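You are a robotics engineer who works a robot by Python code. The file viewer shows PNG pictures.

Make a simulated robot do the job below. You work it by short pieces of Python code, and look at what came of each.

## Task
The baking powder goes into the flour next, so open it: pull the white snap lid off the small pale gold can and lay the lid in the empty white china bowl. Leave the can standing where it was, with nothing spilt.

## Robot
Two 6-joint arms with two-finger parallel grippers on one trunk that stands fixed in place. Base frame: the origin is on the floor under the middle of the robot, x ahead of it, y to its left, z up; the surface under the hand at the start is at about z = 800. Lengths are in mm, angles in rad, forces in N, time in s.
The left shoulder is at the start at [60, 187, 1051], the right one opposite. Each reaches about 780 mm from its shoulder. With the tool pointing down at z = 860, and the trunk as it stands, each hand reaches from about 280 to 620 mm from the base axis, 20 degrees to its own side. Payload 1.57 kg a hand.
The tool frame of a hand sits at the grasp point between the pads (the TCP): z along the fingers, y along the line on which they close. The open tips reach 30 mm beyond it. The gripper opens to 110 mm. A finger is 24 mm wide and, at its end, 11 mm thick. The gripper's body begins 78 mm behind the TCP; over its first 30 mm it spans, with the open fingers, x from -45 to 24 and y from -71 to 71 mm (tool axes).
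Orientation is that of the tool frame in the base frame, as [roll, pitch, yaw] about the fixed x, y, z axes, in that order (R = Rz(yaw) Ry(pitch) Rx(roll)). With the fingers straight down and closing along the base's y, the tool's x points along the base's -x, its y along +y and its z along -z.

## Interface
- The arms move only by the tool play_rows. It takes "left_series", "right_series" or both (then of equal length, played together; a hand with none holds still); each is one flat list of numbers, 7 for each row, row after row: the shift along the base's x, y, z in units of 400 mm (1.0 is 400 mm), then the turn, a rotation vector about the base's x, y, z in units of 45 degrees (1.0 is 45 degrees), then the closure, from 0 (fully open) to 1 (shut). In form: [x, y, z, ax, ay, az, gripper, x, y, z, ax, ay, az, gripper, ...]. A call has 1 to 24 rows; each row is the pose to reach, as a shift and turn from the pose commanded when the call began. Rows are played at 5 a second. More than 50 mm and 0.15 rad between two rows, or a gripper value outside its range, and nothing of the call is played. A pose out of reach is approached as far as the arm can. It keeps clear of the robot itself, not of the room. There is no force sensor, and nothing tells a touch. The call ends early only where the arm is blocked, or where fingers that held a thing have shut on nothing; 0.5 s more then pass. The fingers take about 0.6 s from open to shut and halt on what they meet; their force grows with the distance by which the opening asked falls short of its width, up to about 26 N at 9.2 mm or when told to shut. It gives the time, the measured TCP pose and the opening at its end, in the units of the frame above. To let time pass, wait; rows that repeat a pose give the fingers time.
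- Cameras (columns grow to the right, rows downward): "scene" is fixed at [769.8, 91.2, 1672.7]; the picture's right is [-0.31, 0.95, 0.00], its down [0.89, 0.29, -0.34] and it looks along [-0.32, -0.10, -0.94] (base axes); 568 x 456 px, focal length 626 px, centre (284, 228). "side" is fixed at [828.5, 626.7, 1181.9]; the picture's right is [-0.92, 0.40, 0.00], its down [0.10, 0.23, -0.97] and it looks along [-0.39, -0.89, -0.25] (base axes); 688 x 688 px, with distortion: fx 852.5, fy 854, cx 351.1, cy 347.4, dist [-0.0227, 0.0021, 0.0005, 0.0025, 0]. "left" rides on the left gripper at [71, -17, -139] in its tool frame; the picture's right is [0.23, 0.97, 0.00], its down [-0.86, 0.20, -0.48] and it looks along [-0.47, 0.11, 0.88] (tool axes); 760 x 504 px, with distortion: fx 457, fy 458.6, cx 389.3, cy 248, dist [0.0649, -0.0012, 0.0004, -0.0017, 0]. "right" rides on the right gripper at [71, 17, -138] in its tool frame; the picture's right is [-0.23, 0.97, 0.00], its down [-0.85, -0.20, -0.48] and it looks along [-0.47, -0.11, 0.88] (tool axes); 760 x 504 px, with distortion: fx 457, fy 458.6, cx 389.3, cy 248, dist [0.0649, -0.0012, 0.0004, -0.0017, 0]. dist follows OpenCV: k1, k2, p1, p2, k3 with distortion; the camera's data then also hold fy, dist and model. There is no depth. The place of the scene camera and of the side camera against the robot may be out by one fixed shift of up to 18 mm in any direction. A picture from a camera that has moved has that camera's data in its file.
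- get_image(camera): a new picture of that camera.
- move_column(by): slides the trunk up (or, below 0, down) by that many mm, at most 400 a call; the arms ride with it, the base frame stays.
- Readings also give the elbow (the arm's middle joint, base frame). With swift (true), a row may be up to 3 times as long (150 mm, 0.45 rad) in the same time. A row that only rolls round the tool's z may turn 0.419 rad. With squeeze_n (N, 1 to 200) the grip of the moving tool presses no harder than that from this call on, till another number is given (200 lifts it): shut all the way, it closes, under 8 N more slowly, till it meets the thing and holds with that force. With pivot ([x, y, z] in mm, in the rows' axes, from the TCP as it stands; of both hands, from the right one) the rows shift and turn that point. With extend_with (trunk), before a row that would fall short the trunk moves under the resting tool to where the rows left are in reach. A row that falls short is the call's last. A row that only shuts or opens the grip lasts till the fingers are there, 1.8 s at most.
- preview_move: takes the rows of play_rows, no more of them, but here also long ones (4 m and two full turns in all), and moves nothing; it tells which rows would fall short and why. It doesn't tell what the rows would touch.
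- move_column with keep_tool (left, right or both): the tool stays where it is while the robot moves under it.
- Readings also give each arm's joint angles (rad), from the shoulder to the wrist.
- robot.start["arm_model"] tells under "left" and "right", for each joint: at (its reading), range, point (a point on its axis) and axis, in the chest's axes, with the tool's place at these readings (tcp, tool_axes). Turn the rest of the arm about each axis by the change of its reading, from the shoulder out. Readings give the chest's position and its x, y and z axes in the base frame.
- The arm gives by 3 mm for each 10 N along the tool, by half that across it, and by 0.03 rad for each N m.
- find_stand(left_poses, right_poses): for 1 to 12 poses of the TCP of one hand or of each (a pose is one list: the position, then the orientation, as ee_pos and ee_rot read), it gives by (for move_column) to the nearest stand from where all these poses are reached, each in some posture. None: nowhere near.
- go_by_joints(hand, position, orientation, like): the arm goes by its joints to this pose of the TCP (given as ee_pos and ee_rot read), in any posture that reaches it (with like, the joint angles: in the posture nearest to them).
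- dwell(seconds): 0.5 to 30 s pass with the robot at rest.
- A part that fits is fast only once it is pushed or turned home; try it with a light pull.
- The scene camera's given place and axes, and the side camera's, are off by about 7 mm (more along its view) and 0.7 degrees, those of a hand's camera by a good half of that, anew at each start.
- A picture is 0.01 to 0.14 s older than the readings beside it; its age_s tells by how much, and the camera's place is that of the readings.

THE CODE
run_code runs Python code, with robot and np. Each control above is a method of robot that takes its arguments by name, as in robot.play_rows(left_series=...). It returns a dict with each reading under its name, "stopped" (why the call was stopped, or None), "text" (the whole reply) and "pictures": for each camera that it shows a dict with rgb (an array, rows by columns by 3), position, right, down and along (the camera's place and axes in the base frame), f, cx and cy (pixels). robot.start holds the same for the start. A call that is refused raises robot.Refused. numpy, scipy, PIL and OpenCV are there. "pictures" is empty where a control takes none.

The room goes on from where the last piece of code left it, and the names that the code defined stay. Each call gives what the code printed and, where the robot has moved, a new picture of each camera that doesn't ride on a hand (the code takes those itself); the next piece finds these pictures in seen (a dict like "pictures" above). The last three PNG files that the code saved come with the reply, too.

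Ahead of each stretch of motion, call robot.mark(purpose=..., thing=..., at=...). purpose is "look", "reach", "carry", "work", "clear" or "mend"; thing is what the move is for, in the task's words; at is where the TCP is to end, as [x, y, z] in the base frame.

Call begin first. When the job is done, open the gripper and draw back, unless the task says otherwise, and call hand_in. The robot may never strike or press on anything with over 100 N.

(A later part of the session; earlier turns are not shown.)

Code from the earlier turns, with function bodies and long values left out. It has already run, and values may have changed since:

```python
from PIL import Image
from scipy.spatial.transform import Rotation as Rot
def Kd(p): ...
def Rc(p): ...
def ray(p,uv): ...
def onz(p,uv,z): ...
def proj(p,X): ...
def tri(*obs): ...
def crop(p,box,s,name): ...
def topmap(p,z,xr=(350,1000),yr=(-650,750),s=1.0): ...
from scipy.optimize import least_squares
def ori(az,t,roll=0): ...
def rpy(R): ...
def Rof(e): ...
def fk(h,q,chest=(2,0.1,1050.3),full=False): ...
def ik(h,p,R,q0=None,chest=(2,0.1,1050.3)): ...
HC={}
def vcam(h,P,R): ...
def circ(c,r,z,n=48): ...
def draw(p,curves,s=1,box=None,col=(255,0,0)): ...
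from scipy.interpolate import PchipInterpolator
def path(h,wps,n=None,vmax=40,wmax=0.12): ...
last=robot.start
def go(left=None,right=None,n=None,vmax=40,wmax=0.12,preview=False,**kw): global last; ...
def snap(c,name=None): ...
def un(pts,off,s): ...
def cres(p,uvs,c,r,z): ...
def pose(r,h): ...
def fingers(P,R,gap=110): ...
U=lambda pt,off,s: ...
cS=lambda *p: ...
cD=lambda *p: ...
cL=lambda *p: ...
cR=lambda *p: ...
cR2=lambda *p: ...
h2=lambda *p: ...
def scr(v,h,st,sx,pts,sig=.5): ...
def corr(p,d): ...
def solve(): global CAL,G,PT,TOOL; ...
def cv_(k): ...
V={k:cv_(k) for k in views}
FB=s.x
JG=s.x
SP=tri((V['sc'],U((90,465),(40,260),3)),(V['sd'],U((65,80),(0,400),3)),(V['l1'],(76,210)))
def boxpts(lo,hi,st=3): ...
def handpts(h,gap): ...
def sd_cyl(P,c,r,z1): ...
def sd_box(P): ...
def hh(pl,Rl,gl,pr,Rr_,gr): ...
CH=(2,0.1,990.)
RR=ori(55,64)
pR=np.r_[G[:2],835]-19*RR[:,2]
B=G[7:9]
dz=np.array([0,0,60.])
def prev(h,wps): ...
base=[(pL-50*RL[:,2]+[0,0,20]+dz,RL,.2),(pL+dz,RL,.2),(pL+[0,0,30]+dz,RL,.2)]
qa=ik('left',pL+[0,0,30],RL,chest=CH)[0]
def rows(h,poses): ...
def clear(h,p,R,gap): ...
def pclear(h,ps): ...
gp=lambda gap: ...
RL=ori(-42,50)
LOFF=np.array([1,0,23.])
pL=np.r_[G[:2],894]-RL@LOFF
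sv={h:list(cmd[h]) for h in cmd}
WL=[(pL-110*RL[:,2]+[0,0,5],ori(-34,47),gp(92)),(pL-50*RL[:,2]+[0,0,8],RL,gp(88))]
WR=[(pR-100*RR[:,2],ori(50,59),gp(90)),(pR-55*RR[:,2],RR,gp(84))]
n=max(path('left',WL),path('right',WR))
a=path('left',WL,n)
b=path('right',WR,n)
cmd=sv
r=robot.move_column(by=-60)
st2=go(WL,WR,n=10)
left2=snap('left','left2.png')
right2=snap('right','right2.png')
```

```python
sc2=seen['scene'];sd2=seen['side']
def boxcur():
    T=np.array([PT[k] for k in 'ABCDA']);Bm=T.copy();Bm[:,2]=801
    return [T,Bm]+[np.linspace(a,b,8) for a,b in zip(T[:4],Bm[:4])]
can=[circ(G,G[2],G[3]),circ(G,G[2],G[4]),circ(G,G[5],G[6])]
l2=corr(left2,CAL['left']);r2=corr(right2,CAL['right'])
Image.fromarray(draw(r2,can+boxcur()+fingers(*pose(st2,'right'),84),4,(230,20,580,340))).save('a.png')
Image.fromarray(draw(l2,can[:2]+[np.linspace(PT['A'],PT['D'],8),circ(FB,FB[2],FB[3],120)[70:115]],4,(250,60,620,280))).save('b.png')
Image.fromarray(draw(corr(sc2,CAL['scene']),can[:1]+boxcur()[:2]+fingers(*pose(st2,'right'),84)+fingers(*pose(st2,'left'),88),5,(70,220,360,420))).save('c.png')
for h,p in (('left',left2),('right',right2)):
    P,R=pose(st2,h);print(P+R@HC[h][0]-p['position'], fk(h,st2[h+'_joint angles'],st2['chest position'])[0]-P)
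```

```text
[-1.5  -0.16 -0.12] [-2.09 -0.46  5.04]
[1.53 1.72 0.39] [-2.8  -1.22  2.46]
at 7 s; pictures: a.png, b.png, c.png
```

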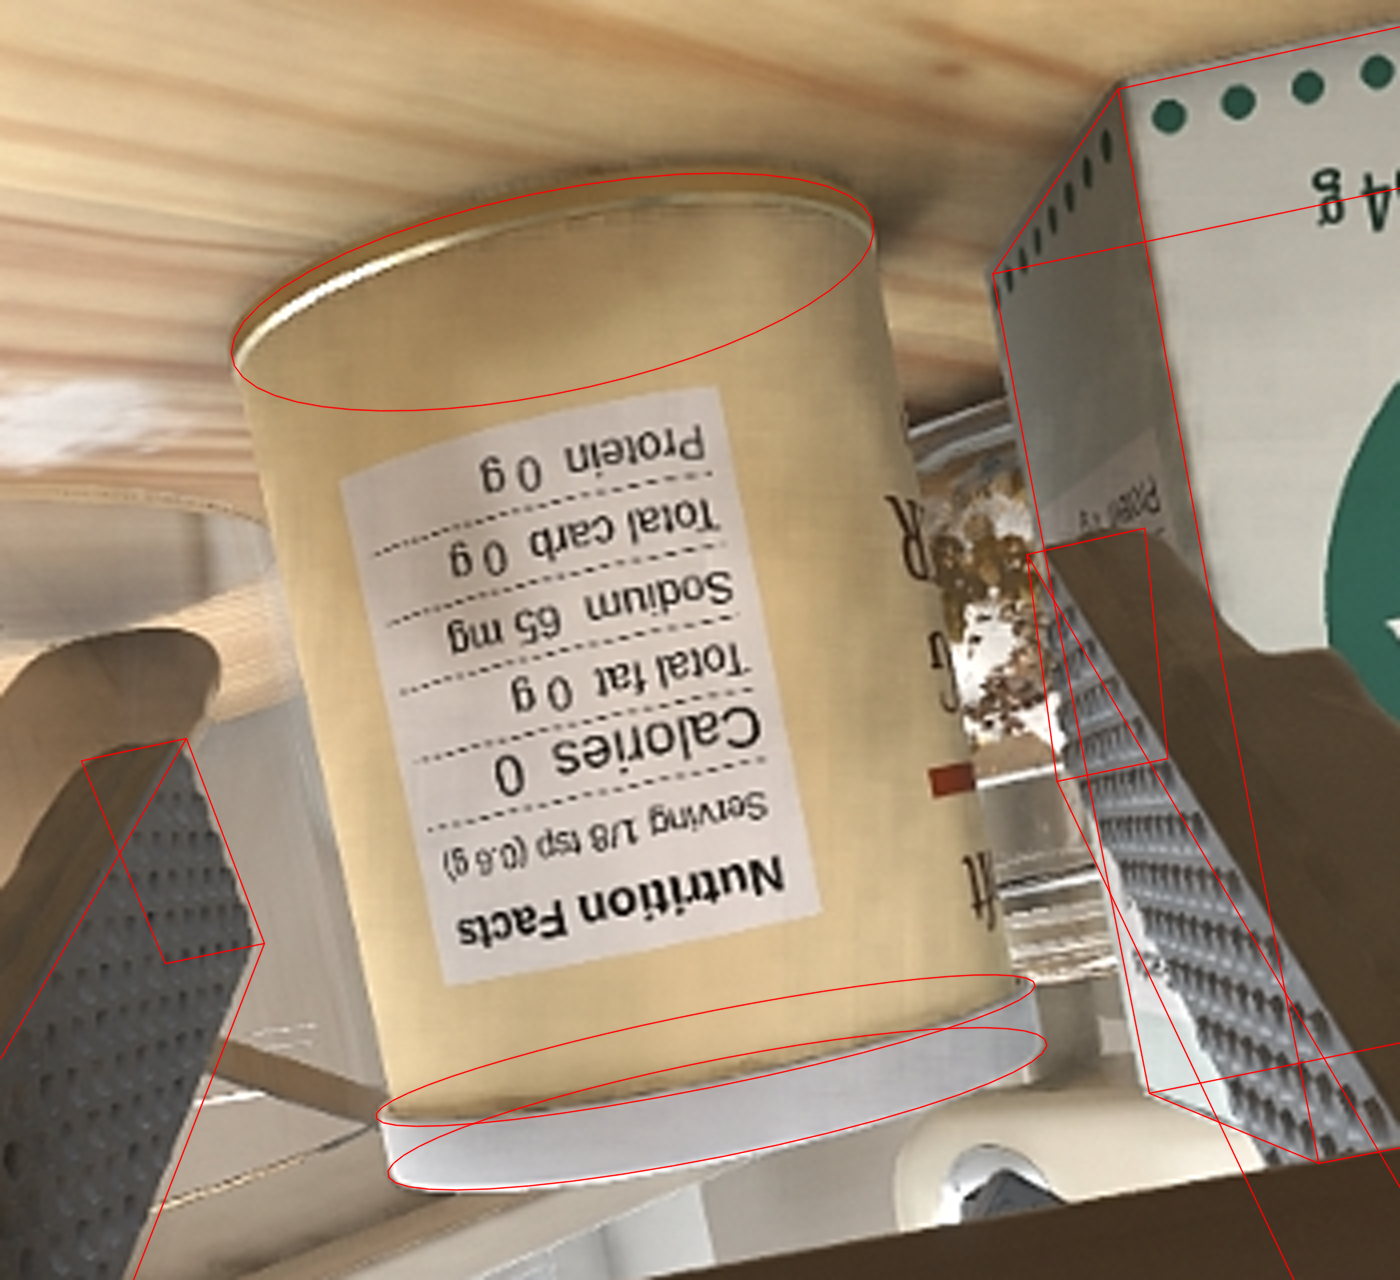

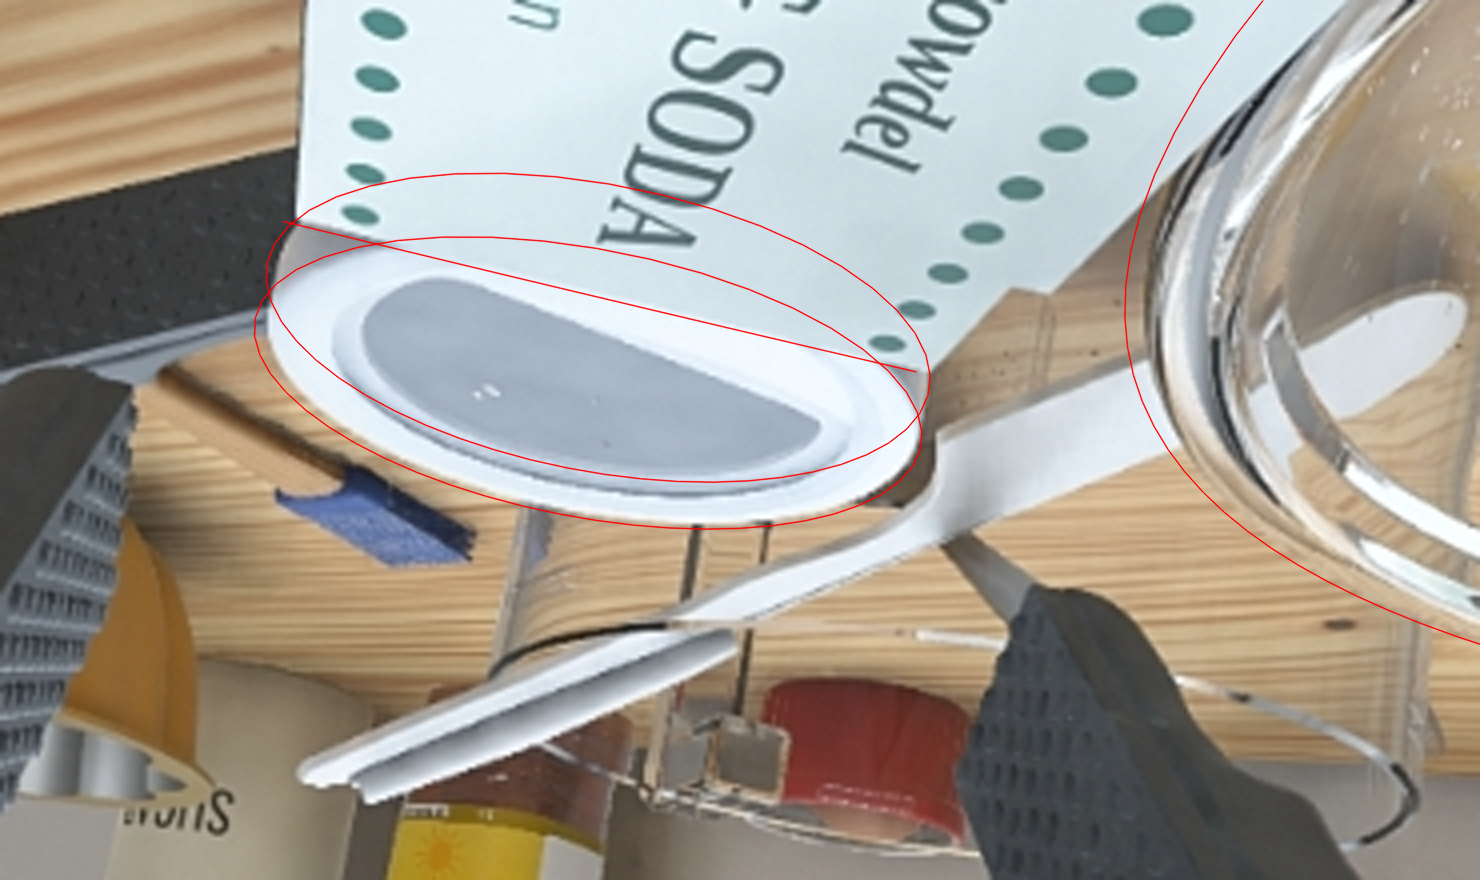

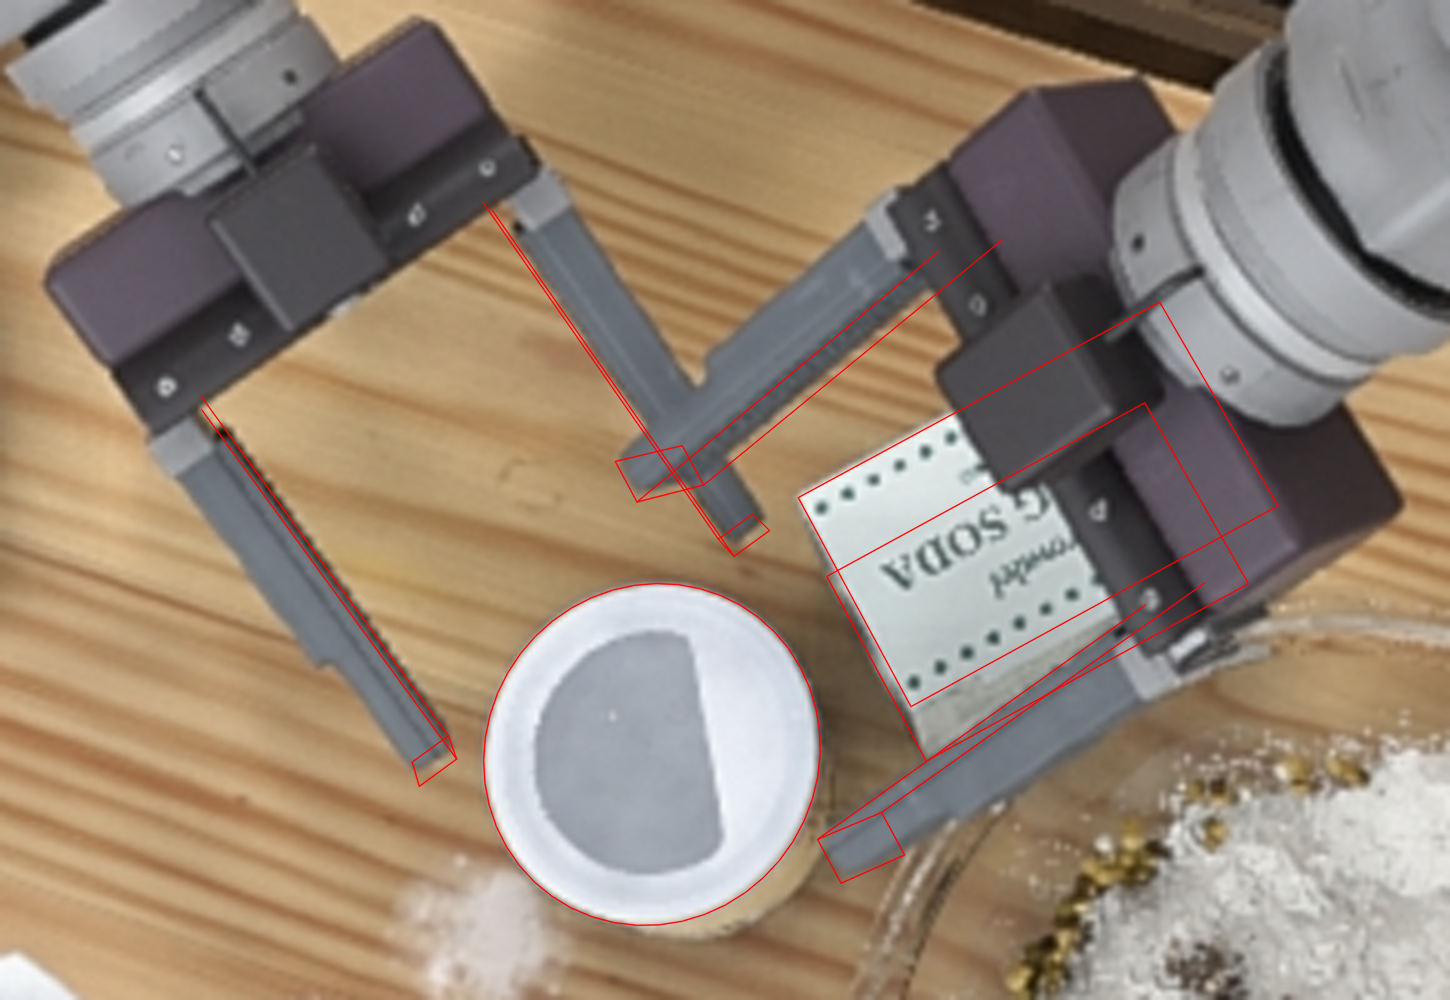

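```python
def campose(h,p):
    R=Rc(p).T@np.array(HC[h][1:]);u,_,vt=np.linalg.svd(R);R=u@vt
    return np.array(p['position'])-R@HC[h][0],R
r=robot.get_image(camera='right');print(r['text'])
for h,p in (('left',left2),('right',right2),('right',r['pictures']['right'])):
    P,R=campose(h,p);print(h,P,P-cmd[h][0],np.degrees(Rot.from_matrix(R@cmd[h][1].T).as_rotvec()))
rb=un([(232,350),(280,288),(400,232),(560,183),(720,166),(830,180),(876,230)],(230,20),4)
rs=un([(382,1118),(500,1121),(700,1088),(900,1040),(1010,1003)],(230,20),4)
rt=un([(440,1193),(600,1177),(800,1135),(1000,1075),(1044,1042)],(230,20),4)
s=least_squares(lambda x:np.r_[cres(r2,rb,x[:2],G[5],x[2]),cres(r2,rs,x[:2],G[2],x[3]),cres(r2,rt,x[:2],G[2]-.3,x[4])],[722,-20,801,890.6,897.6]);print('right cam',s.x,s.fun);CR=s.x
lt=un([(267,330),(300,392),(400,458),(550,506),(700,524),(830,510),(900,475),(920,430),(300,280),(350,255)],(250,60),4)
s=least_squares(lambda x:cres(l2,lt,x[:2],G[2]-.4,x[2]),[722,-20,897.6]);print('left cam',s.x,s.fun);CLc=s.x
s=least_squares(lambda x:cres(l2,lt,x[:2],x[2],897.6),[722,-20,40]);print('left cam z fixed',s.x,s.fun)
# body radius
for uv in un([(250,440),(300,690),(380,1060),(885,290),(1005,960)],(230,20),4):
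    o,v=ray(r2,uv);n_=np.array([-v[1],v[0]]);print(round(float((CR[:2]-o[:2])@n_/np.linalg.norm(n_)),2),end=' ')
```

```text
taken
left [680.76  15.87 949.78] [-0.08 -0.88  0.09] [ 0.05 -0.04 -0.05]
right [681.87 -74.07 869.76] [-1.9   0.66  2.32] [-0.05 -0.19  0.29]
right [681.87 -74.07 869.76] [-1.9   0.66  2.32] [-0.05 -0.19  0.29]
right cam [721.71 -20.04 800.76 890.5  897.62] [ 0.19 -0.38 -1.08  0.38  0.62  0.56  0.28  0.3  -0.48 -0.07  0.23  0.13 -1.3  -0.21  0.91  0.6   0.49]
left cam [724.81 -21.5  895.99] [ 0.4  -0.    0.02 -0.2  -0.11 -0.14 -0.03  0.15 -0.42 -0.  ]
left cam z fixed [721.68 -19.17  39.07] [ 0.4  -0.    0.02 -0.2  -0.11 -0.14 -0.03  0.15 -0.42 -0.  ]
38.61 38.97 38.65 -38.14 -37.12
at 7 s; pictures: none, as the robot has not moved
```

```python
OFF={'right':np.array([-1.9,0.8,2.2]),'left':np.array([-0.9,-0.7,0.2])}
CC=np.array([721.8,-20.15])
pR=np.r_[CC,835]-19*RR[:,2]
LOFF=np.array([2,0,23.]);pL=np.r_[CC,894]-RL@LOFF
a=path('left',[(pL-OFF['left'],RL,gp(88))],6);b=path('right',[(pR-OFF['right'],RR,gp(84))],6)
ao=[(p+OFF['left'],R,g) for p,R,g in a];bo=[(p+OFF['right'],R,g) for p,R,g in b]
ca,cb=pclear('left',ao),pclear('right',bo);m=min(hh(x[0],x[1],88,y[0],y[1],84) for x,y in zip(ao,bo));print(ca,cb,m)
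assert min(ca.values())>2.5 and min(cb.values())>2.5 and m>10
def play(left=None,right=None,**kw):
    global last
    PS={h:w for h,w in (('left',left),('right',right)) if w}
    r=robot.play_rows(**{h+'_series':rows(h,ps) for h,ps in PS.items()},**kw);last=r
    print(r['text'],'\nstopped:',r['stopped'])
    for h,ps in PS.items(): cmd[h]=list(ps[-1])
    for h in cmd: print(h,'err',np.array(r[h+'_ee_pos'])-cmd[h][0]-OFF[h],np.degrees(Rot.from_matrix(Rof(r[h+'_ee_rot'])@cmd[h][1].T).as_rotvec()))
    return r
robot.mark(purpose='reach',thing='small pale gold can (right hand) and its white snap lid (left hand)',at=[float(x) for x in pR])
st3=play(a+[a[-1]],b+[(b[-1][0],b[-1][1],1.0)])
left3=snap('left','left3.png');right3=snap('right','right3.png')
```

```text
{'box': 16.9, 'flour': 3.4, 'jug': 38.2, 'spat': 124.0, 'can': 6.1, 'lid': 3.7, 'table': 80.8, 'ram': 172.4, 'timer': 232.2} {'box': 3.0, 'flour': 32.4, 'jug': 21.5, 'spat': 82.3, 'can': 3.5, 'lid': 36.5, 'table': 18.4, 'ram': 59.6, 'timer': 48.2} 14.948154591314989
clock: 9.6
left_ee_pos: [708.8, -8.7, 909.7]
left_ee_rot: [-3.14, 0.873, 2.413]
left_finger_gap: 88.0
left_joint angles: [-0.14, 1.035, 0.0, 0.827, 0.782, 0.653, -1.075]
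left_elbow: [319.7, 150.2, 1106.1]
right_ee_pos: [712.4, -33.8, 842.1]
right_ee_rot: [3.136, 1.117, -2.189]
right_finger_gap: 75.0
right_joint angles: [0.049, 1.319, 0.0, 0.705, 1.337, 0.897, -1.808]
right_elbow: [345.3, -202.2, 1029.6]
left joints allow a turn about the tool's z of: [1.92, -4.014]
right joints allow a turn about the tool's z of: [4.712, -1.222]
trunk travel left (down, up): [-519.0, 471.0]
chest position: [1.5, -0.5, 991.2]
chest axes: [[1.0, 0.0, -0.0026], [0.0, 1.0, 0.0002], [0.0026, -0.0002, 1.0]] 
stopped: None
left err [-0.86  0.52 -0.62] [-0.06  0.02  0.18]
right err [ 0.4   0.34 -1.23] [ 0.08  0.12 -0.13]
at 10 s; pictures: scene, side, left3.png, right3.png
```

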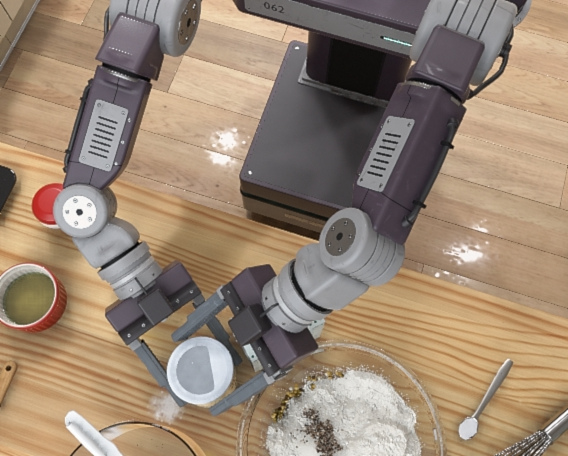

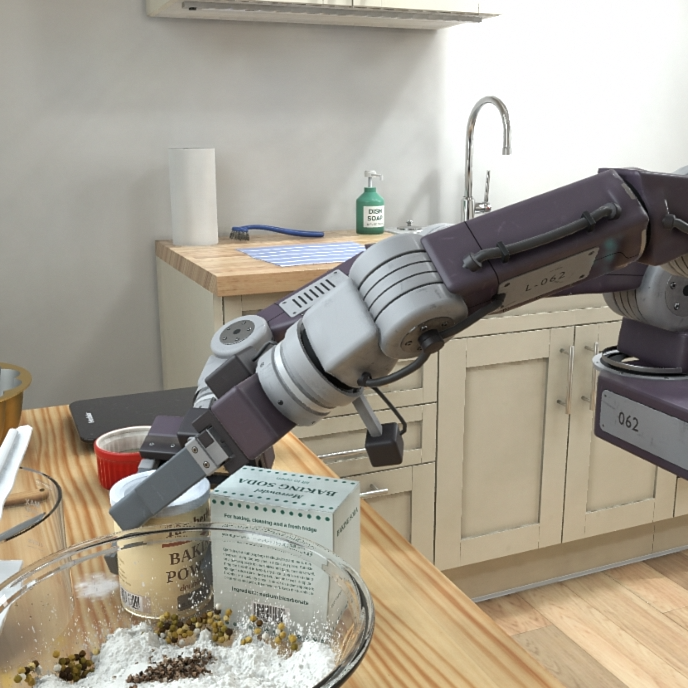

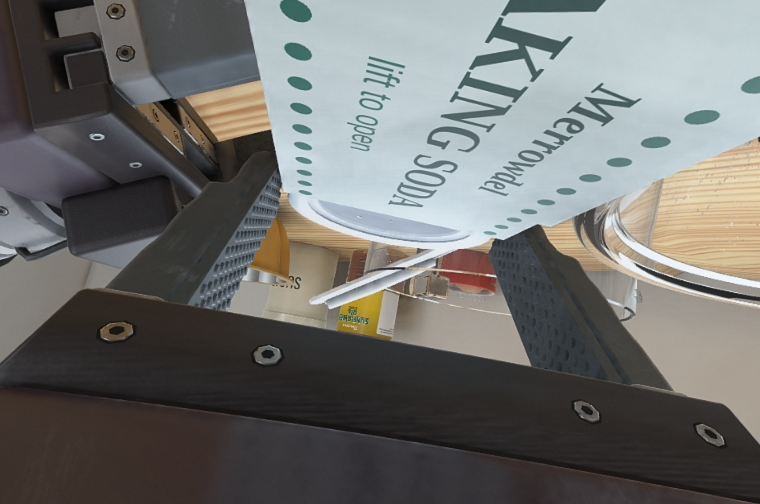

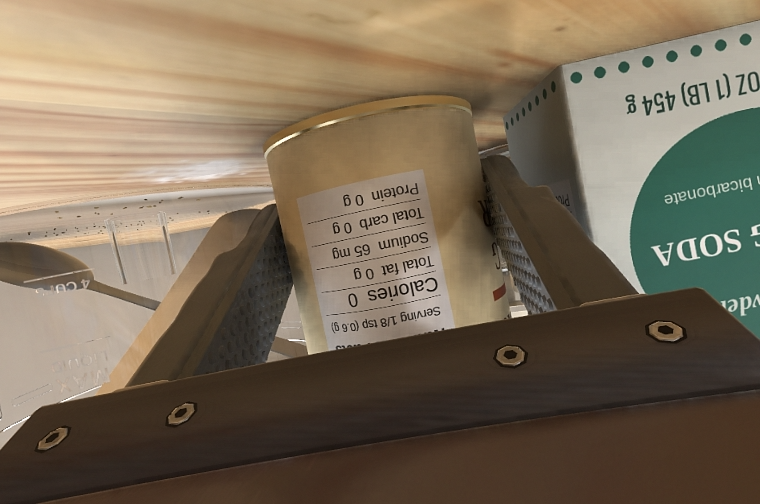

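```python
sc3=seen['scene'];sd3=seen['side']
PLn=(cmd['left'][0]+OFF['left'],RL)
Image.fromarray(np.hstack([draw(corr(sc3,CAL['scene']),[],7,(150,305,265,425)),draw(corr(sc3,CAL['scene']),can[:1]+fingers(*PLn,88),7,(150,305,265,425))])).save('a.png')
Image.fromarray(np.vstack([draw(corr(sd3,CAL['side']),[],7,(90,455,250,545)),draw(corr(sd3,CAL['side']),can[:2]+fingers(*PLn,88),7,(90,455,250,545))])).save('b.png')
Image.fromarray(draw(corr(left3,CAL['left']),can[:1],5,(250,150,530,280))).save('c.png')
print(campose('left',left3)[0]-PLn[0])
```

```text
[-0.    1.71 -1.43]
at 10 s; pictures: a.png, b.png, c.png
```

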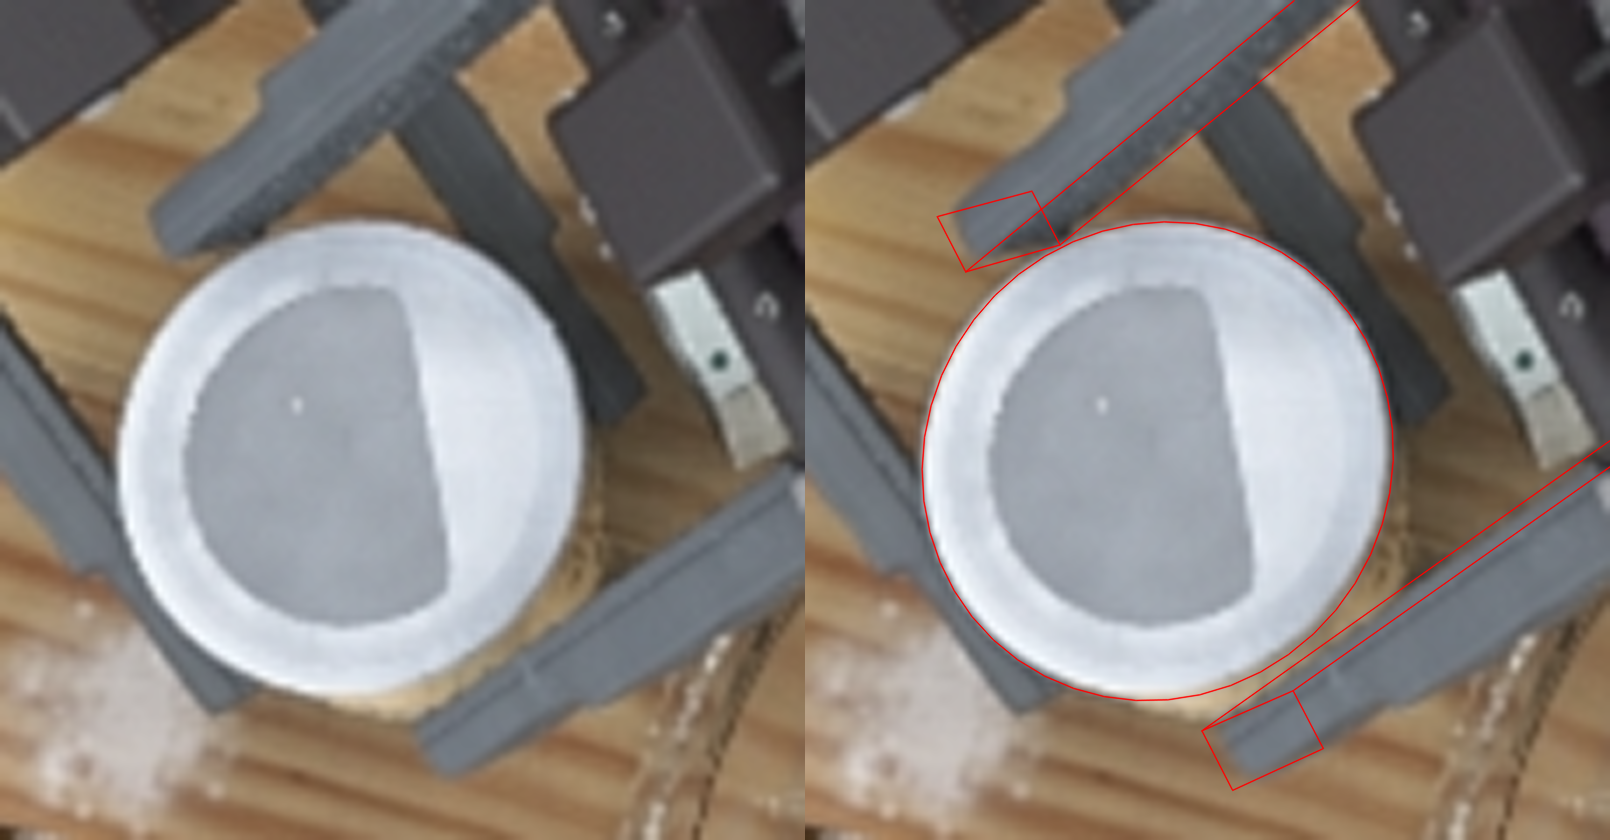

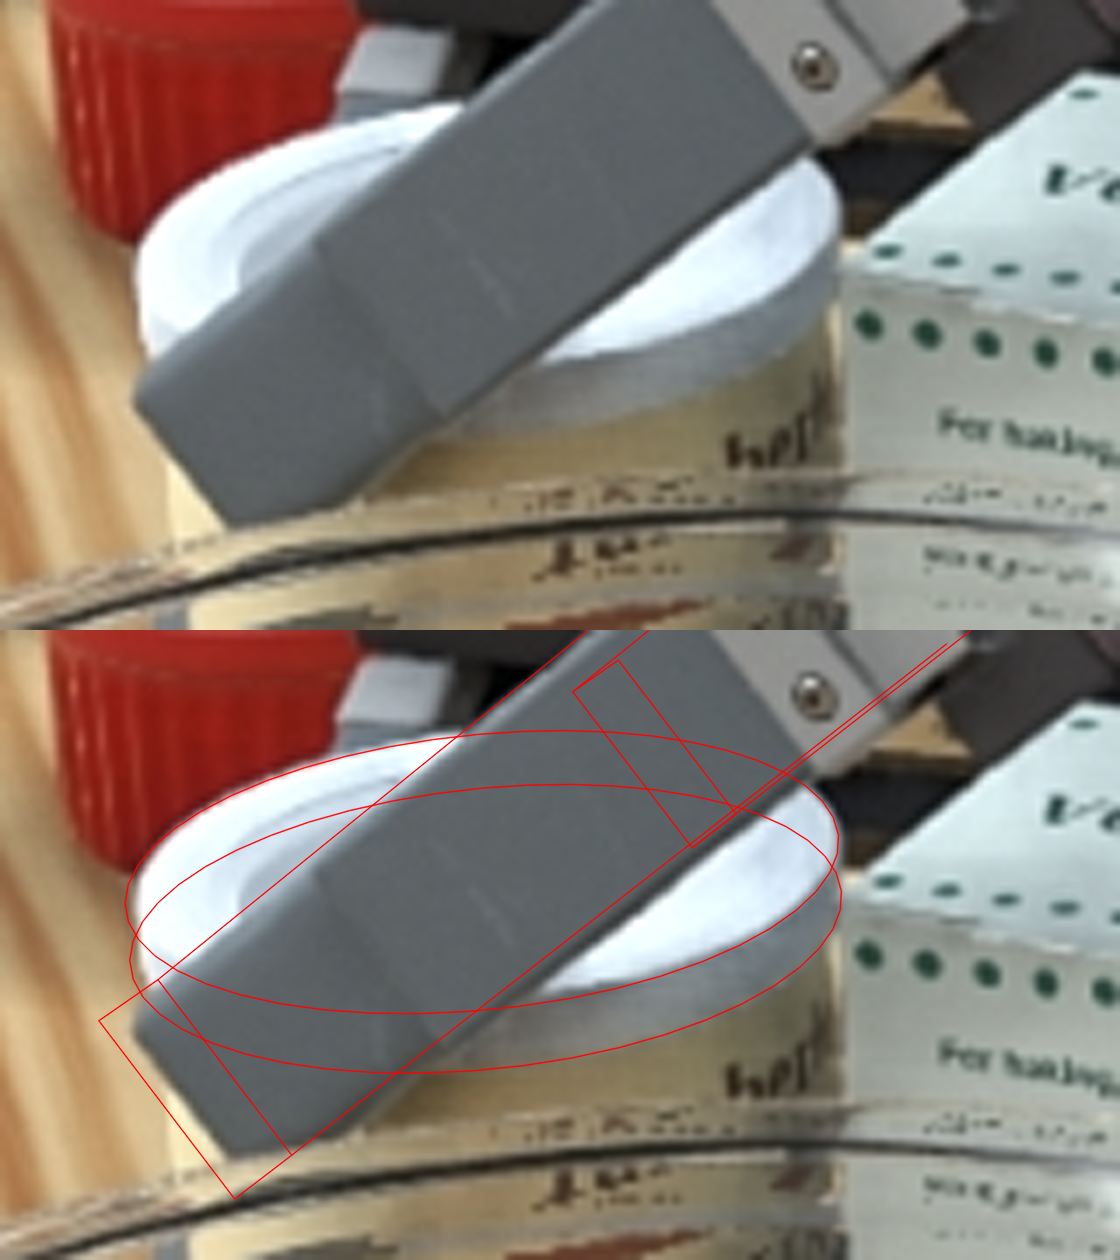

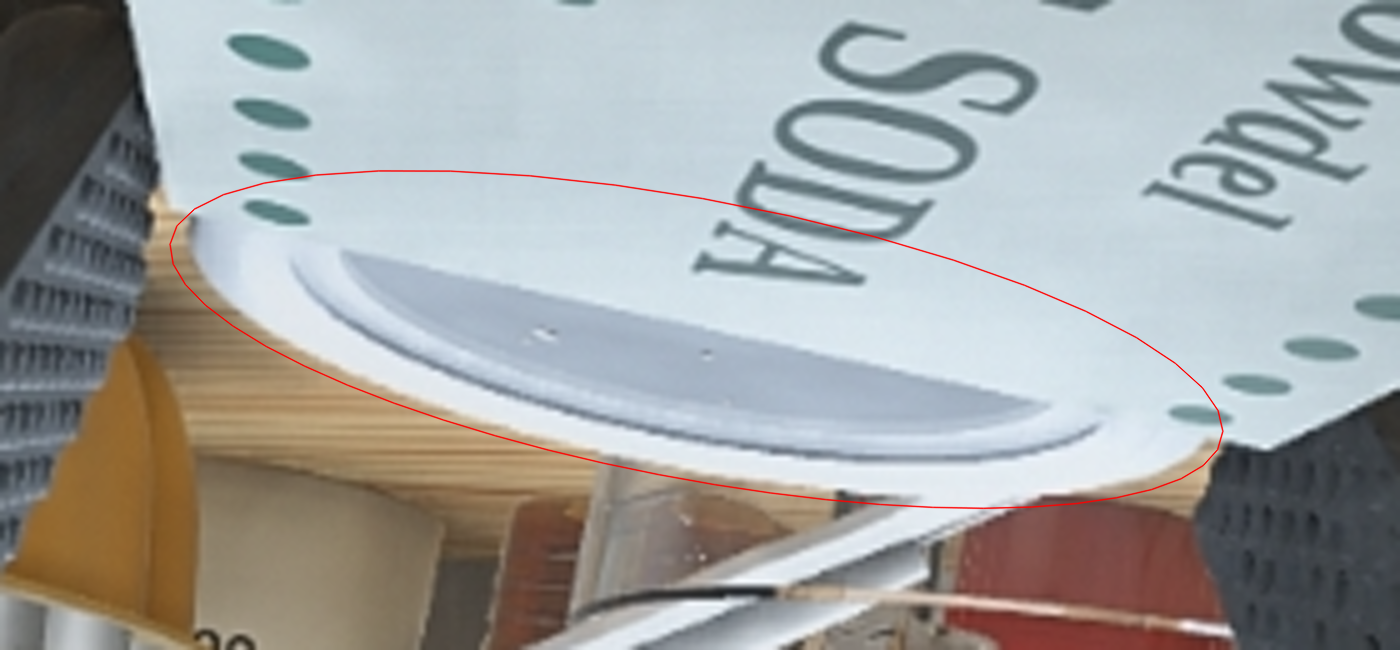

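```python
p0=cmd['left'][0].copy();q0=cmd['right'][0].copy()
robot.mark(purpose='work',thing='white snap lid',at=[float(x) for x in pL+[0,0,26]])
zs=[0,1.5,3.5,6,9,13,19,26];ds=[0,.5,1,1,1,1,.5,0]
st4=play([(p0+[0,0,z],RL,1.0) for z in zs],[(q0-[0,0,d],RR,1.0) for d in ds])
left4=snap('left','left4.png');right4=snap('right','right4.png')
```

```text
clock: 12.1
left_ee_pos: [709.0, -7.6, 937.2]
left_ee_rot: [3.141, 0.872, 2.412]
left_finger_gap: 78.9
left_joint angles: [-0.138, 1.005, 0.0, 0.782, 0.716, 0.709, -0.991]
left_elbow: [318.2, 153.2, 1114.4]
right_ee_pos: [712.0, -33.8, 842.4]
right_ee_rot: [3.136, 1.119, -2.189]
right_finger_gap: 74.7
right_joint angles: [0.049, 1.314, 0.0, 0.716, 1.342, 0.897, -1.817]
right_elbow: [342.4, -200.7, 1030.0]
left joints allow a turn about the tool's z of: [1.92, -4.014]
right joints allow a turn about the tool's z of: [4.712, -1.222]
trunk travel left (down, up): [-519.0, 471.0]
chest position: [1.7, -0.6, 991.1]
chest axes: [[1.0, 0.0, -0.0028], [0.0, 1.0, 0.0002], [0.0028, -0.0002, 1.0]] 
stopped: None
left err [-0.66  1.62  0.88] [0.04 0.01 0.22]
right err [-0.    0.34 -0.93] [ 0.17  0.05 -0.13]
at 12 s; pictures: scene, side, left4.png, right4.png
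```

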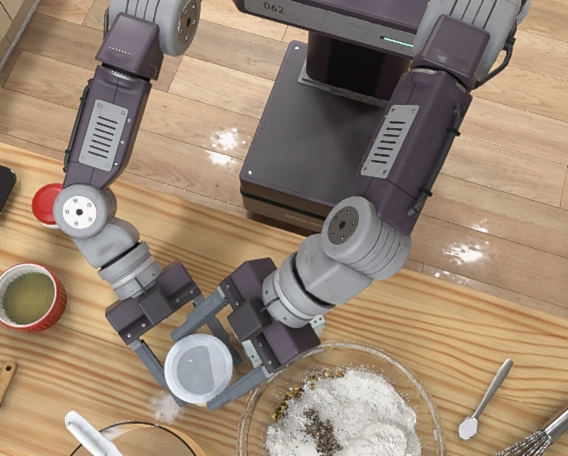

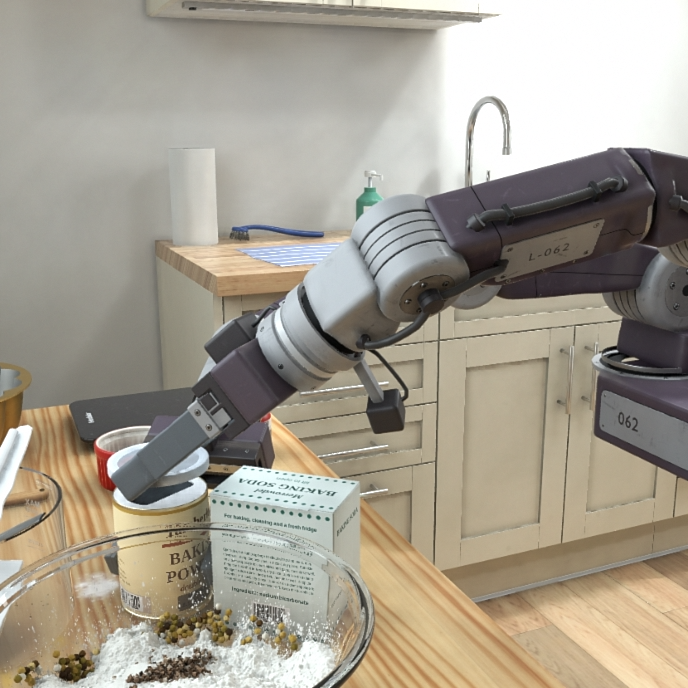

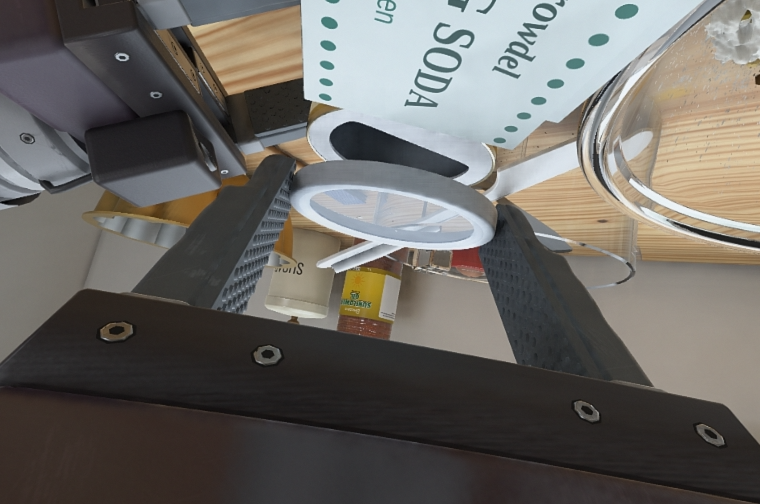

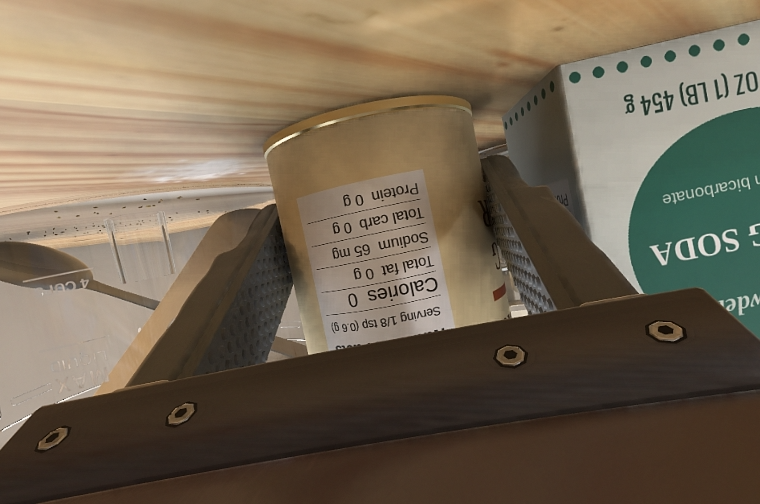

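```python
sc4=seen['scene'];sd4=seen['side']
l4=corr(left4,CAL['left'])
Image.fromarray(draw(l4,[],6,(270,130,520,270))).save('a.png')
Image.fromarray(draw(corr(sd4,CAL['side']),[circ(CC,39.8,897.6+26),circ(CC,39.8,890.6+26)],8,(90,425,230,530))).save('b.png')
```

```text
at 12 s; pictures: a.png, b.png
```

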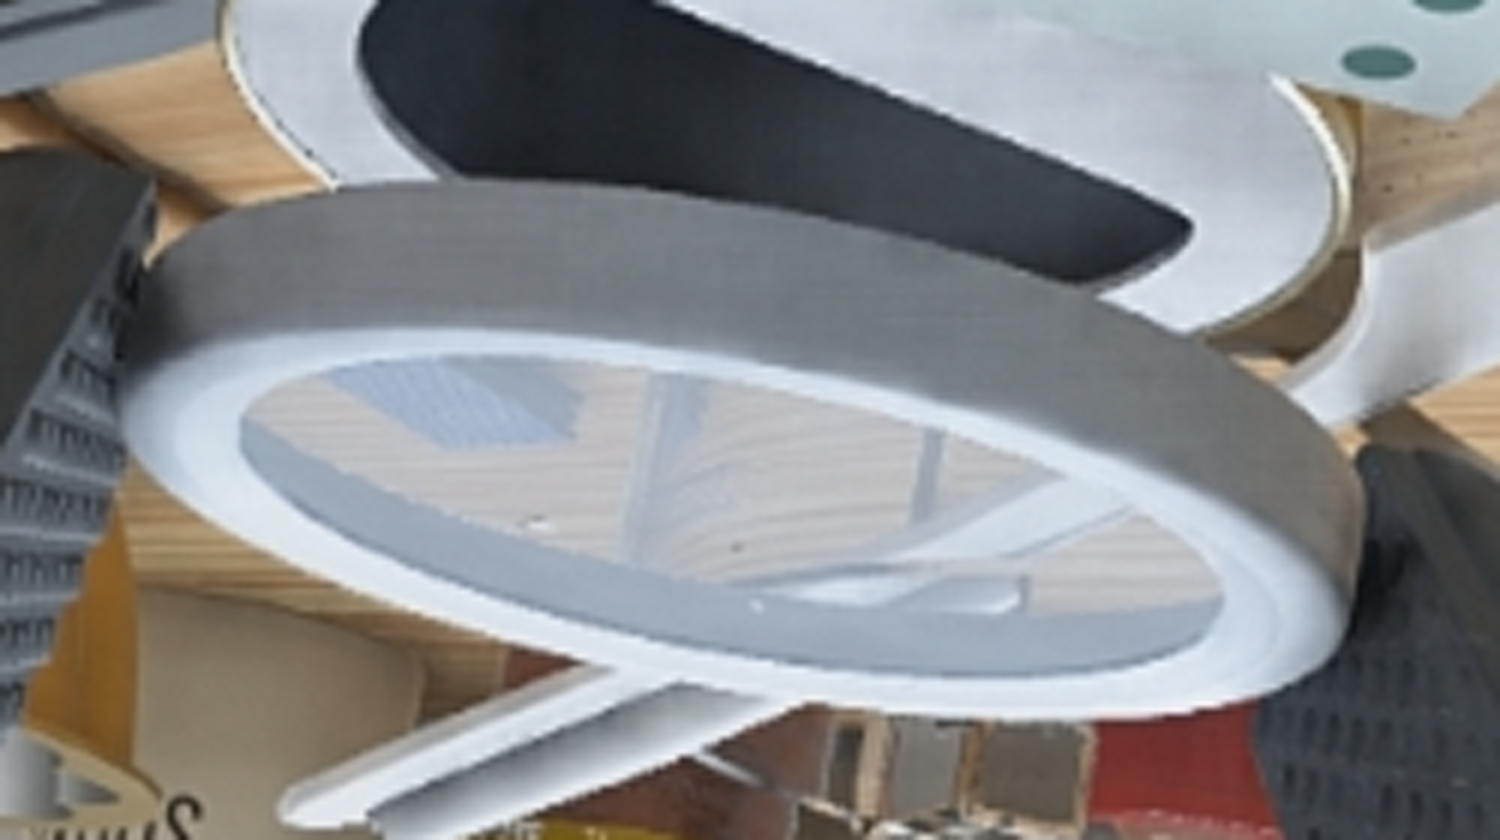

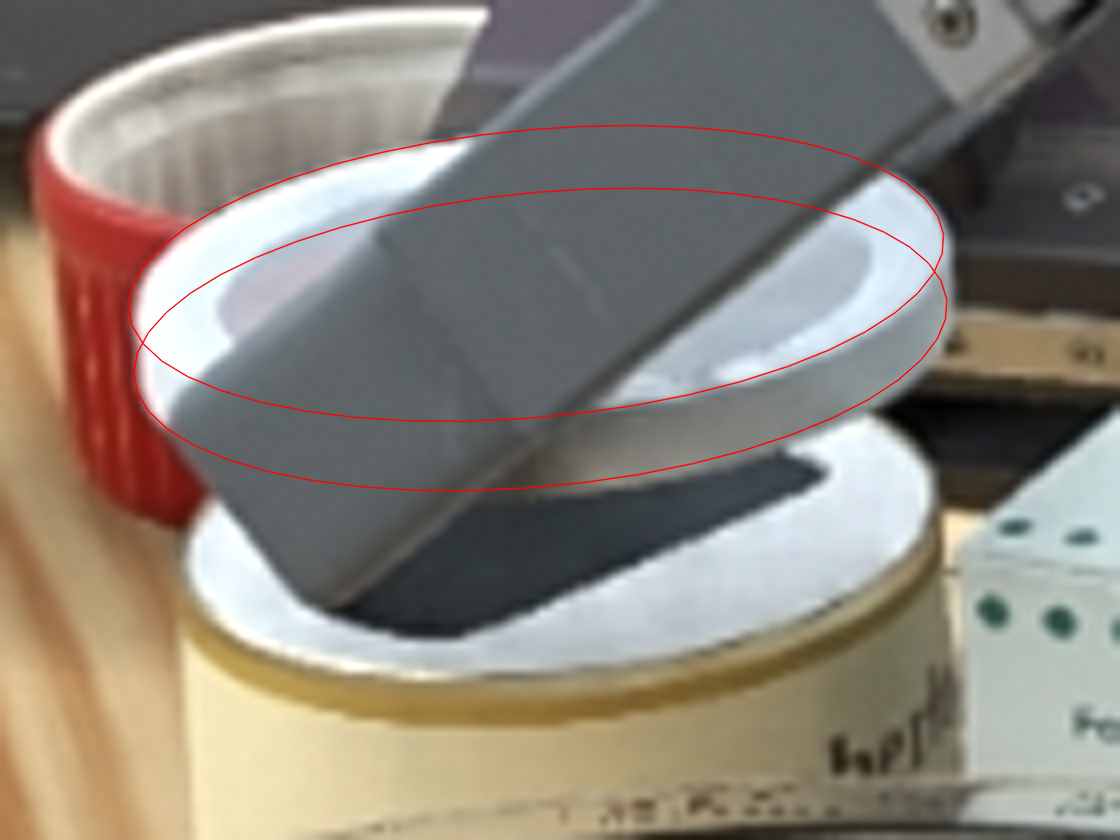

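```python
tc=corr(vcam('left',np.zeros(3),np.eye(3)),CAL['left'])   # left camera in the tool frame
def ring(c,n,r,N=361):
    n=n/np.linalg.norm(n);u=np.cross([0,1,0],n);u/=np.linalg.norm(u);v=np.cross(n,u);a=np.linspace(0,2*np.pi,N)
    return c+r*(np.outer(np.cos(a),u)+np.outer(np.sin(a),v))
def cres3(p,uvs,curve):
    cv=proj(p,curve);a=cv[:-1];d=cv[1:]-a;out=[]
    for u in uvs:
        t=np.clip(((u-a)*d).sum(1)/(d*d).sum(1),0,1);e=u-(a+t[:,None]*d);i=np.argmin((e*e).sum(1));out.append((d[i,0]*e[i,1]-d[i,1]*e[i,0])/np.linalg.norm(d[i]))
    return np.array(out)
sk=un([(170,245),(250,203),(400,181),(550,181),(750,203),(950,248),(1150,316),(1290,400),(1355,480)],(270,130),6)
tp=un([(160,470),(300,565),(500,641),(800,702),(1000,718),(1200,708),(1310,668),(250,333),(450,322),(700,348),(950,402),(1200,492)],(270,130),6)
nv=lambda x:np.array([-np.sin(np.radians(x[3])),np.radians(x[4]),-np.cos(np.radians(x[3]))])
s=least_squares(lambda x:np.r_[cres3(tc,sk,ring(x[:3]-nv(x)*x[5]/2,nv(x),39.7)),cres3(tc,tp,ring(x[:3]+nv(x)*x[5]/2,nv(x),39.2))],[2,0,24,50,0,7]);print(s.x,s.fun)
LID=s.x;LC=LID[:3];LN=nv(LID)
lidpts=np.vstack([ring(LC+LN*k,LN,39.8,73) for k in (-3.5,3.5)])
# whisk
wn=tri((V['sc'],U((1523,517),(40,260),3)),(V['l1'],U((1322,228),(230,60),3)),(V['l0'],h2(1086,683)));print('whisk neck',wn)
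for z in (832,836,840): print(z,onz(V['l1'],U((705,440),(230,60),3),z),onz(V['l1'],U((835,428),(230,60),3),z))
WH=onz(V['l1'],U((835,428),(230,60),3),838);print(np.linalg.norm(WH-V['l1']['position'])*(531-325)/3/458/2)
def clear2(p,R,gap=79,lid=True):
    P=handpts('left',gap)
    if lid: P=np.vstack([P,lidpts])
    P=P@R.T+p
    d=dict(box=sd_box(P),flour=sd_cyl(P,FB,FB[2]-4,895.5)-4,jug=sd_cyl(P,JG,JG[2],JG[3]),can=sd_cyl(P,G,38.5,896),whisk=np.linalg.norm(P-WH,axis=1)-38,rim=np.hypot(np.hypot(P[:,0]-G[7],P[:,1]-G[8])-(G[9]-2),P[:,2]-G[10]+1)-2)
    return {k:round(float(v.min()),1) for k,v in d.items()}
c0=cmd['left'][0]+OFF['left']+RL@LC;print(c0)
K=np.array([np.r_[c0,-42,50,0],[717,6,952,-37,51.5,-20],[730,130,980,-20,55.5,-85],[765,285,968,-3,60,-146],[791,357,940,4,62,-168]])
f=PchipInterpolator(-K[:,5]/168,K)
def PR(u):
    k=f(u);R=ori(*k[3:]);return k[:3]-R@LC,R
uu=np.linspace(0,1,400);Rs=[PR(u)[1] for u in uu];ss=np.r_[0,np.cumsum([Rot.from_matrix(b@a.T).magnitude() for a,b in zip(Rs,Rs[1:])])]
w=np.ones(24);w[0]=.8;w[-1]=.8;print(ss[-1],ss[-1]/w.sum())
us=np.interp(np.cumsum(w)/w.sum()*ss[-1],ss,uu)
CH=(1.6,-.5,991.)
a=[];q=st4['left_joint angles'];pp=cmd['left'][0]+OFF['left']
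for u in us:
    p,R=PR(u);q,e=ik('left',p,R,q,CH);a.append((p-OFF['left'],R,1.0));print(p,round(np.linalg.norm(p-pp)),q,round(e,1),clear2(p,R));pp=p
sv=list(cmd['right']);cmd['right'][2]=gp(84)
b=[(sv[0],RR,gp(84))]*4+path('right',[(sv[0]-30*RR[:,2],RR,gp(84)),(sv[0]-60*RR[:,2],RR,gp(84)),(sv[0]-135*RR[:,2]+[-15,0,25],ori(46,56),gp(84))],9);cmd['right']=sv
b+=[b[-1]]*(24-len(b))
print(pclear('right',[(p+OFF['right'],R,g) for p,R,g in b[:13]]),min(hh(x[0],x[1],79,y[0],y[1],84) for x,y in zip(a[:14],b)))
print(robot.preview_move(left_series=rows('left',a),right_series=rows('right',b))['text'])
```

```text
[-0.39 -0.08 26.55 49.52 -0.31  7.97] [ 0.27  0.25 -0.18 -0.16 -0.07 -0.14  0.34 -0.11 -0.06 -0.69  0.1   0.6   0.13 -0.19 -0.07 -0.02  0.22 -0.07 -0.36 -0.24  0.47]
whisk neck (array([653.61, 412.03, 829.06]), [np.float64(3.8210651165321794), np.float64(3.20659821729508), np.float64(1.082187437312613)])
832 [819.13 270.16 832.  ] [794.55 314.67 832.  ]
836 [813.07 268.63 836.  ] [788.81 312.55 836.  ]
840 [807.01 267.11 840.  ] [783.08 310.44 840.  ]
40.65083203509682
[724.91 -23.06 919.55]
3.4532249393470393 0.14632309065029828
[706.08  -1.76 947.22] 14 [-0.13  0.98  0.    0.81  0.72  0.69 -0.88] 0.0 {'box': 21.1, 'flour': 22.9, 'jug': 44.5, 'can': 20.4, 'whisk': 239.7, 'rim': 282.2}
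[702.16   8.01 959.78] 16 [-0.12  0.92  0.    0.9   0.73  0.66 -0.77] 0.0 {'box': 25.7, 'flour': 24.6, 'jug': 56.1, 'can': 31.5, 'whisk': 241.4, 'rim': 280.3}
[700.17  18.53 968.18] 14 [-0.11  0.87  0.    0.96  0.75  0.63 -0.65] 0.0 {'box': 30.5, 'flour': 27.7, 'jug': 64.8, 'can': 40.6, 'whisk': 237.4, 'rim': 276.0}
[699.87  29.74 973.24] 12 [-0.1   0.84  0.    1.    0.76  0.6  -0.53] 0.0 {'box': 34.8, 'flour': 28.7, 'jug': 71.1, 'can': 48.5, 'whisk': 230.8, 'rim': 267.5}
[700.02  41.41 977.9 ] 13 [-0.08  0.81  0.    1.04  0.77  0.58 -0.41] 0.0 {'box': 39.4, 'flour': 29.7, 'jug': 77.9, 'can': 57.2, 'whisk': 222.6, 'rim': 259.5}
[700.55  53.54 982.12] 13 [-0.07  0.79  0.    1.07  0.78  0.56 -0.28] 0.0 {'box': 44.3, 'flour': 30.7, 'jug': 85.2, 'can': 66.2, 'whisk': 213.6, 'rim': 251.0}
[701.43  66.11 985.84] 13 [-0.05  0.77  0.    1.1   0.79  0.53 -0.16] 0.0 {'box': 49.6, 'flour': 31.7, 'jug': 93.1, 'can': 75.3, 'whisk': 205.4, 'rim': 242.8}
[702.59  79.12 989.01] 13 [-0.04  0.76  0.    1.12  0.79  0.52 -0.03] 0.0 {'box': 55.2, 'flour': 32.7, 'jug': 101.8, 'can': 84.3, 'whisk': 196.4, 'rim': 235.2}
[703.98  92.55 991.56] 14 [-0.02  0.74  0.    1.14  0.8   0.5   0.09] 0.0 {'box': 61.2, 'flour': 33.7, 'jug': 111.2, 'can': 93.2, 'whisk': 187.7, 'rim': 228.0}
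[705.56 106.4  993.43] 14 [0.   0.73 0.   1.16 0.81 0.48 0.22] 0.0 {'box': 65.5, 'flour': 34.5, 'jug': 121.4, 'can': 102.1, 'whisk': 179.5, 'rim': 220.2}
[707.26 120.64 994.59] 14 [0.02 0.73 0.   1.17 0.82 0.46 0.34] 0.0 {'box': 69.2, 'flour': 35.4, 'jug': 132.5, 'can': 111.0, 'whisk': 171.5, 'rim': 208.4}
[709.03 135.29 994.96] 15 [0.04 0.72 0.   1.19 0.84 0.44 0.45] 0.0 {'box': 73.5, 'flour': 36.1, 'jug': 144.4, 'can': 119.9, 'whisk': 162.7, 'rim': 196.1}
[711.02 150.39 994.69] 15 [0.06 0.72 0.   1.2  0.85 0.42 0.56] 0.0 {'box': 78.7, 'flour': 36.3, 'jug': 157.0, 'can': 128.3, 'whisk': 150.3, 'rim': 183.2}
[713.53 166.08 994.08] 16 [0.08 0.72 0.   1.2  0.87 0.4  0.68] 0.0 {'box': 85.0, 'flour': 34.9, 'jug': 170.1, 'can': 136.9, 'whisk': 137.3, 'rim': 169.7}
[716.55 182.37 993.12] 17 [0.1  0.73 0.   1.2  0.89 0.38 0.79] 0.0 {'box': 92.9, 'flour': 33.8, 'jug': 180.2, 'can': 146.5, 'whisk': 124.0, 'rim': 155.8}
[720.05 199.24 991.83] 17 [0.12 0.74 0.   1.2  0.9  0.37 0.91] 0.0 {'box': 102.3, 'flour': 33.0, 'jug': 186.2, 'can': 157.1, 'whisk': 110.6, 'rim': 141.8}
[724.02 216.71 990.22] 18 [0.14 0.75 0.   1.18 0.91 0.35 1.03] 0.0 {'box': 113.3, 'flour': 32.6, 'jug': 192.0, 'can': 169.0, 'whisk': 97.3, 'rim': 127.7}
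[728.42 234.76 988.27] 19 [0.17 0.77 0.   1.16 0.92 0.34 1.16] 0.0 {'box': 125.8, 'flour': 32.5, 'jug': 198.8, 'can': 182.5, 'whisk': 84.5, 'rim': 113.9}
[733.23 253.4  986.01] 19 [0.19 0.8  0.   1.13 0.92 0.33 1.29] 0.0 {'box': 138.6, 'flour': 32.7, 'jug': 207.0, 'can': 197.7, 'whisk': 72.6, 'rim': 100.6}
[738.44 272.62 983.43] 20 [0.21 0.83 0.   1.09 0.9  0.32 1.44] 0.0 {'box': 152.4, 'flour': 30.5, 'jug': 216.9, 'can': 214.7, 'whisk': 62.3, 'rim': 87.8}
[744.13 292.49 980.22] 21 [0.24 0.86 0.   1.04 0.88 0.31 1.59] 0.0 {'box': 166.8, 'flour': 28.7, 'jug': 228.7, 'can': 231.7, 'whisk': 53.9, 'rim': 75.8}
[751.54 313.89 972.72] 24 [0.26 0.92 0.   0.98 0.85 0.3  1.75] 0.0 {'box': 180.2, 'flour': 29.7, 'jug': 242.3, 'can': 250.4, 'whisk': 44.5, 'rim': 61.1}
[760.34 336.57 961.98] 27 [0.28 0.99 0.   0.88 0.8  0.3  1.93] 0.0 {'box': 192.5, 'flour': 28.5, 'jug': 258.4, 'can': 271.5, 'whisk': 36.9, 'rim': 45.0}
[767.8  355.22 952.79] 22 [0.3  1.06 0.   0.78 0.73 0.31 2.11] 0.0 {'box': 202.6, 'flour': 37.7, 'jug': 273.4, 'can': 287.0, 'whisk': 35.7, 'rim': 34.0}
{'box': 3.0, 'flour': 32.4, 'jug': 21.5, 'spat': 82.3, 'can': 4.0, 'lid': 36.5, 'table': 18.4, 'ram': 57.2, 'timer': 33.6} 26.89164627294847
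every row is in reach
at 12 s; pictures: scene, side
```

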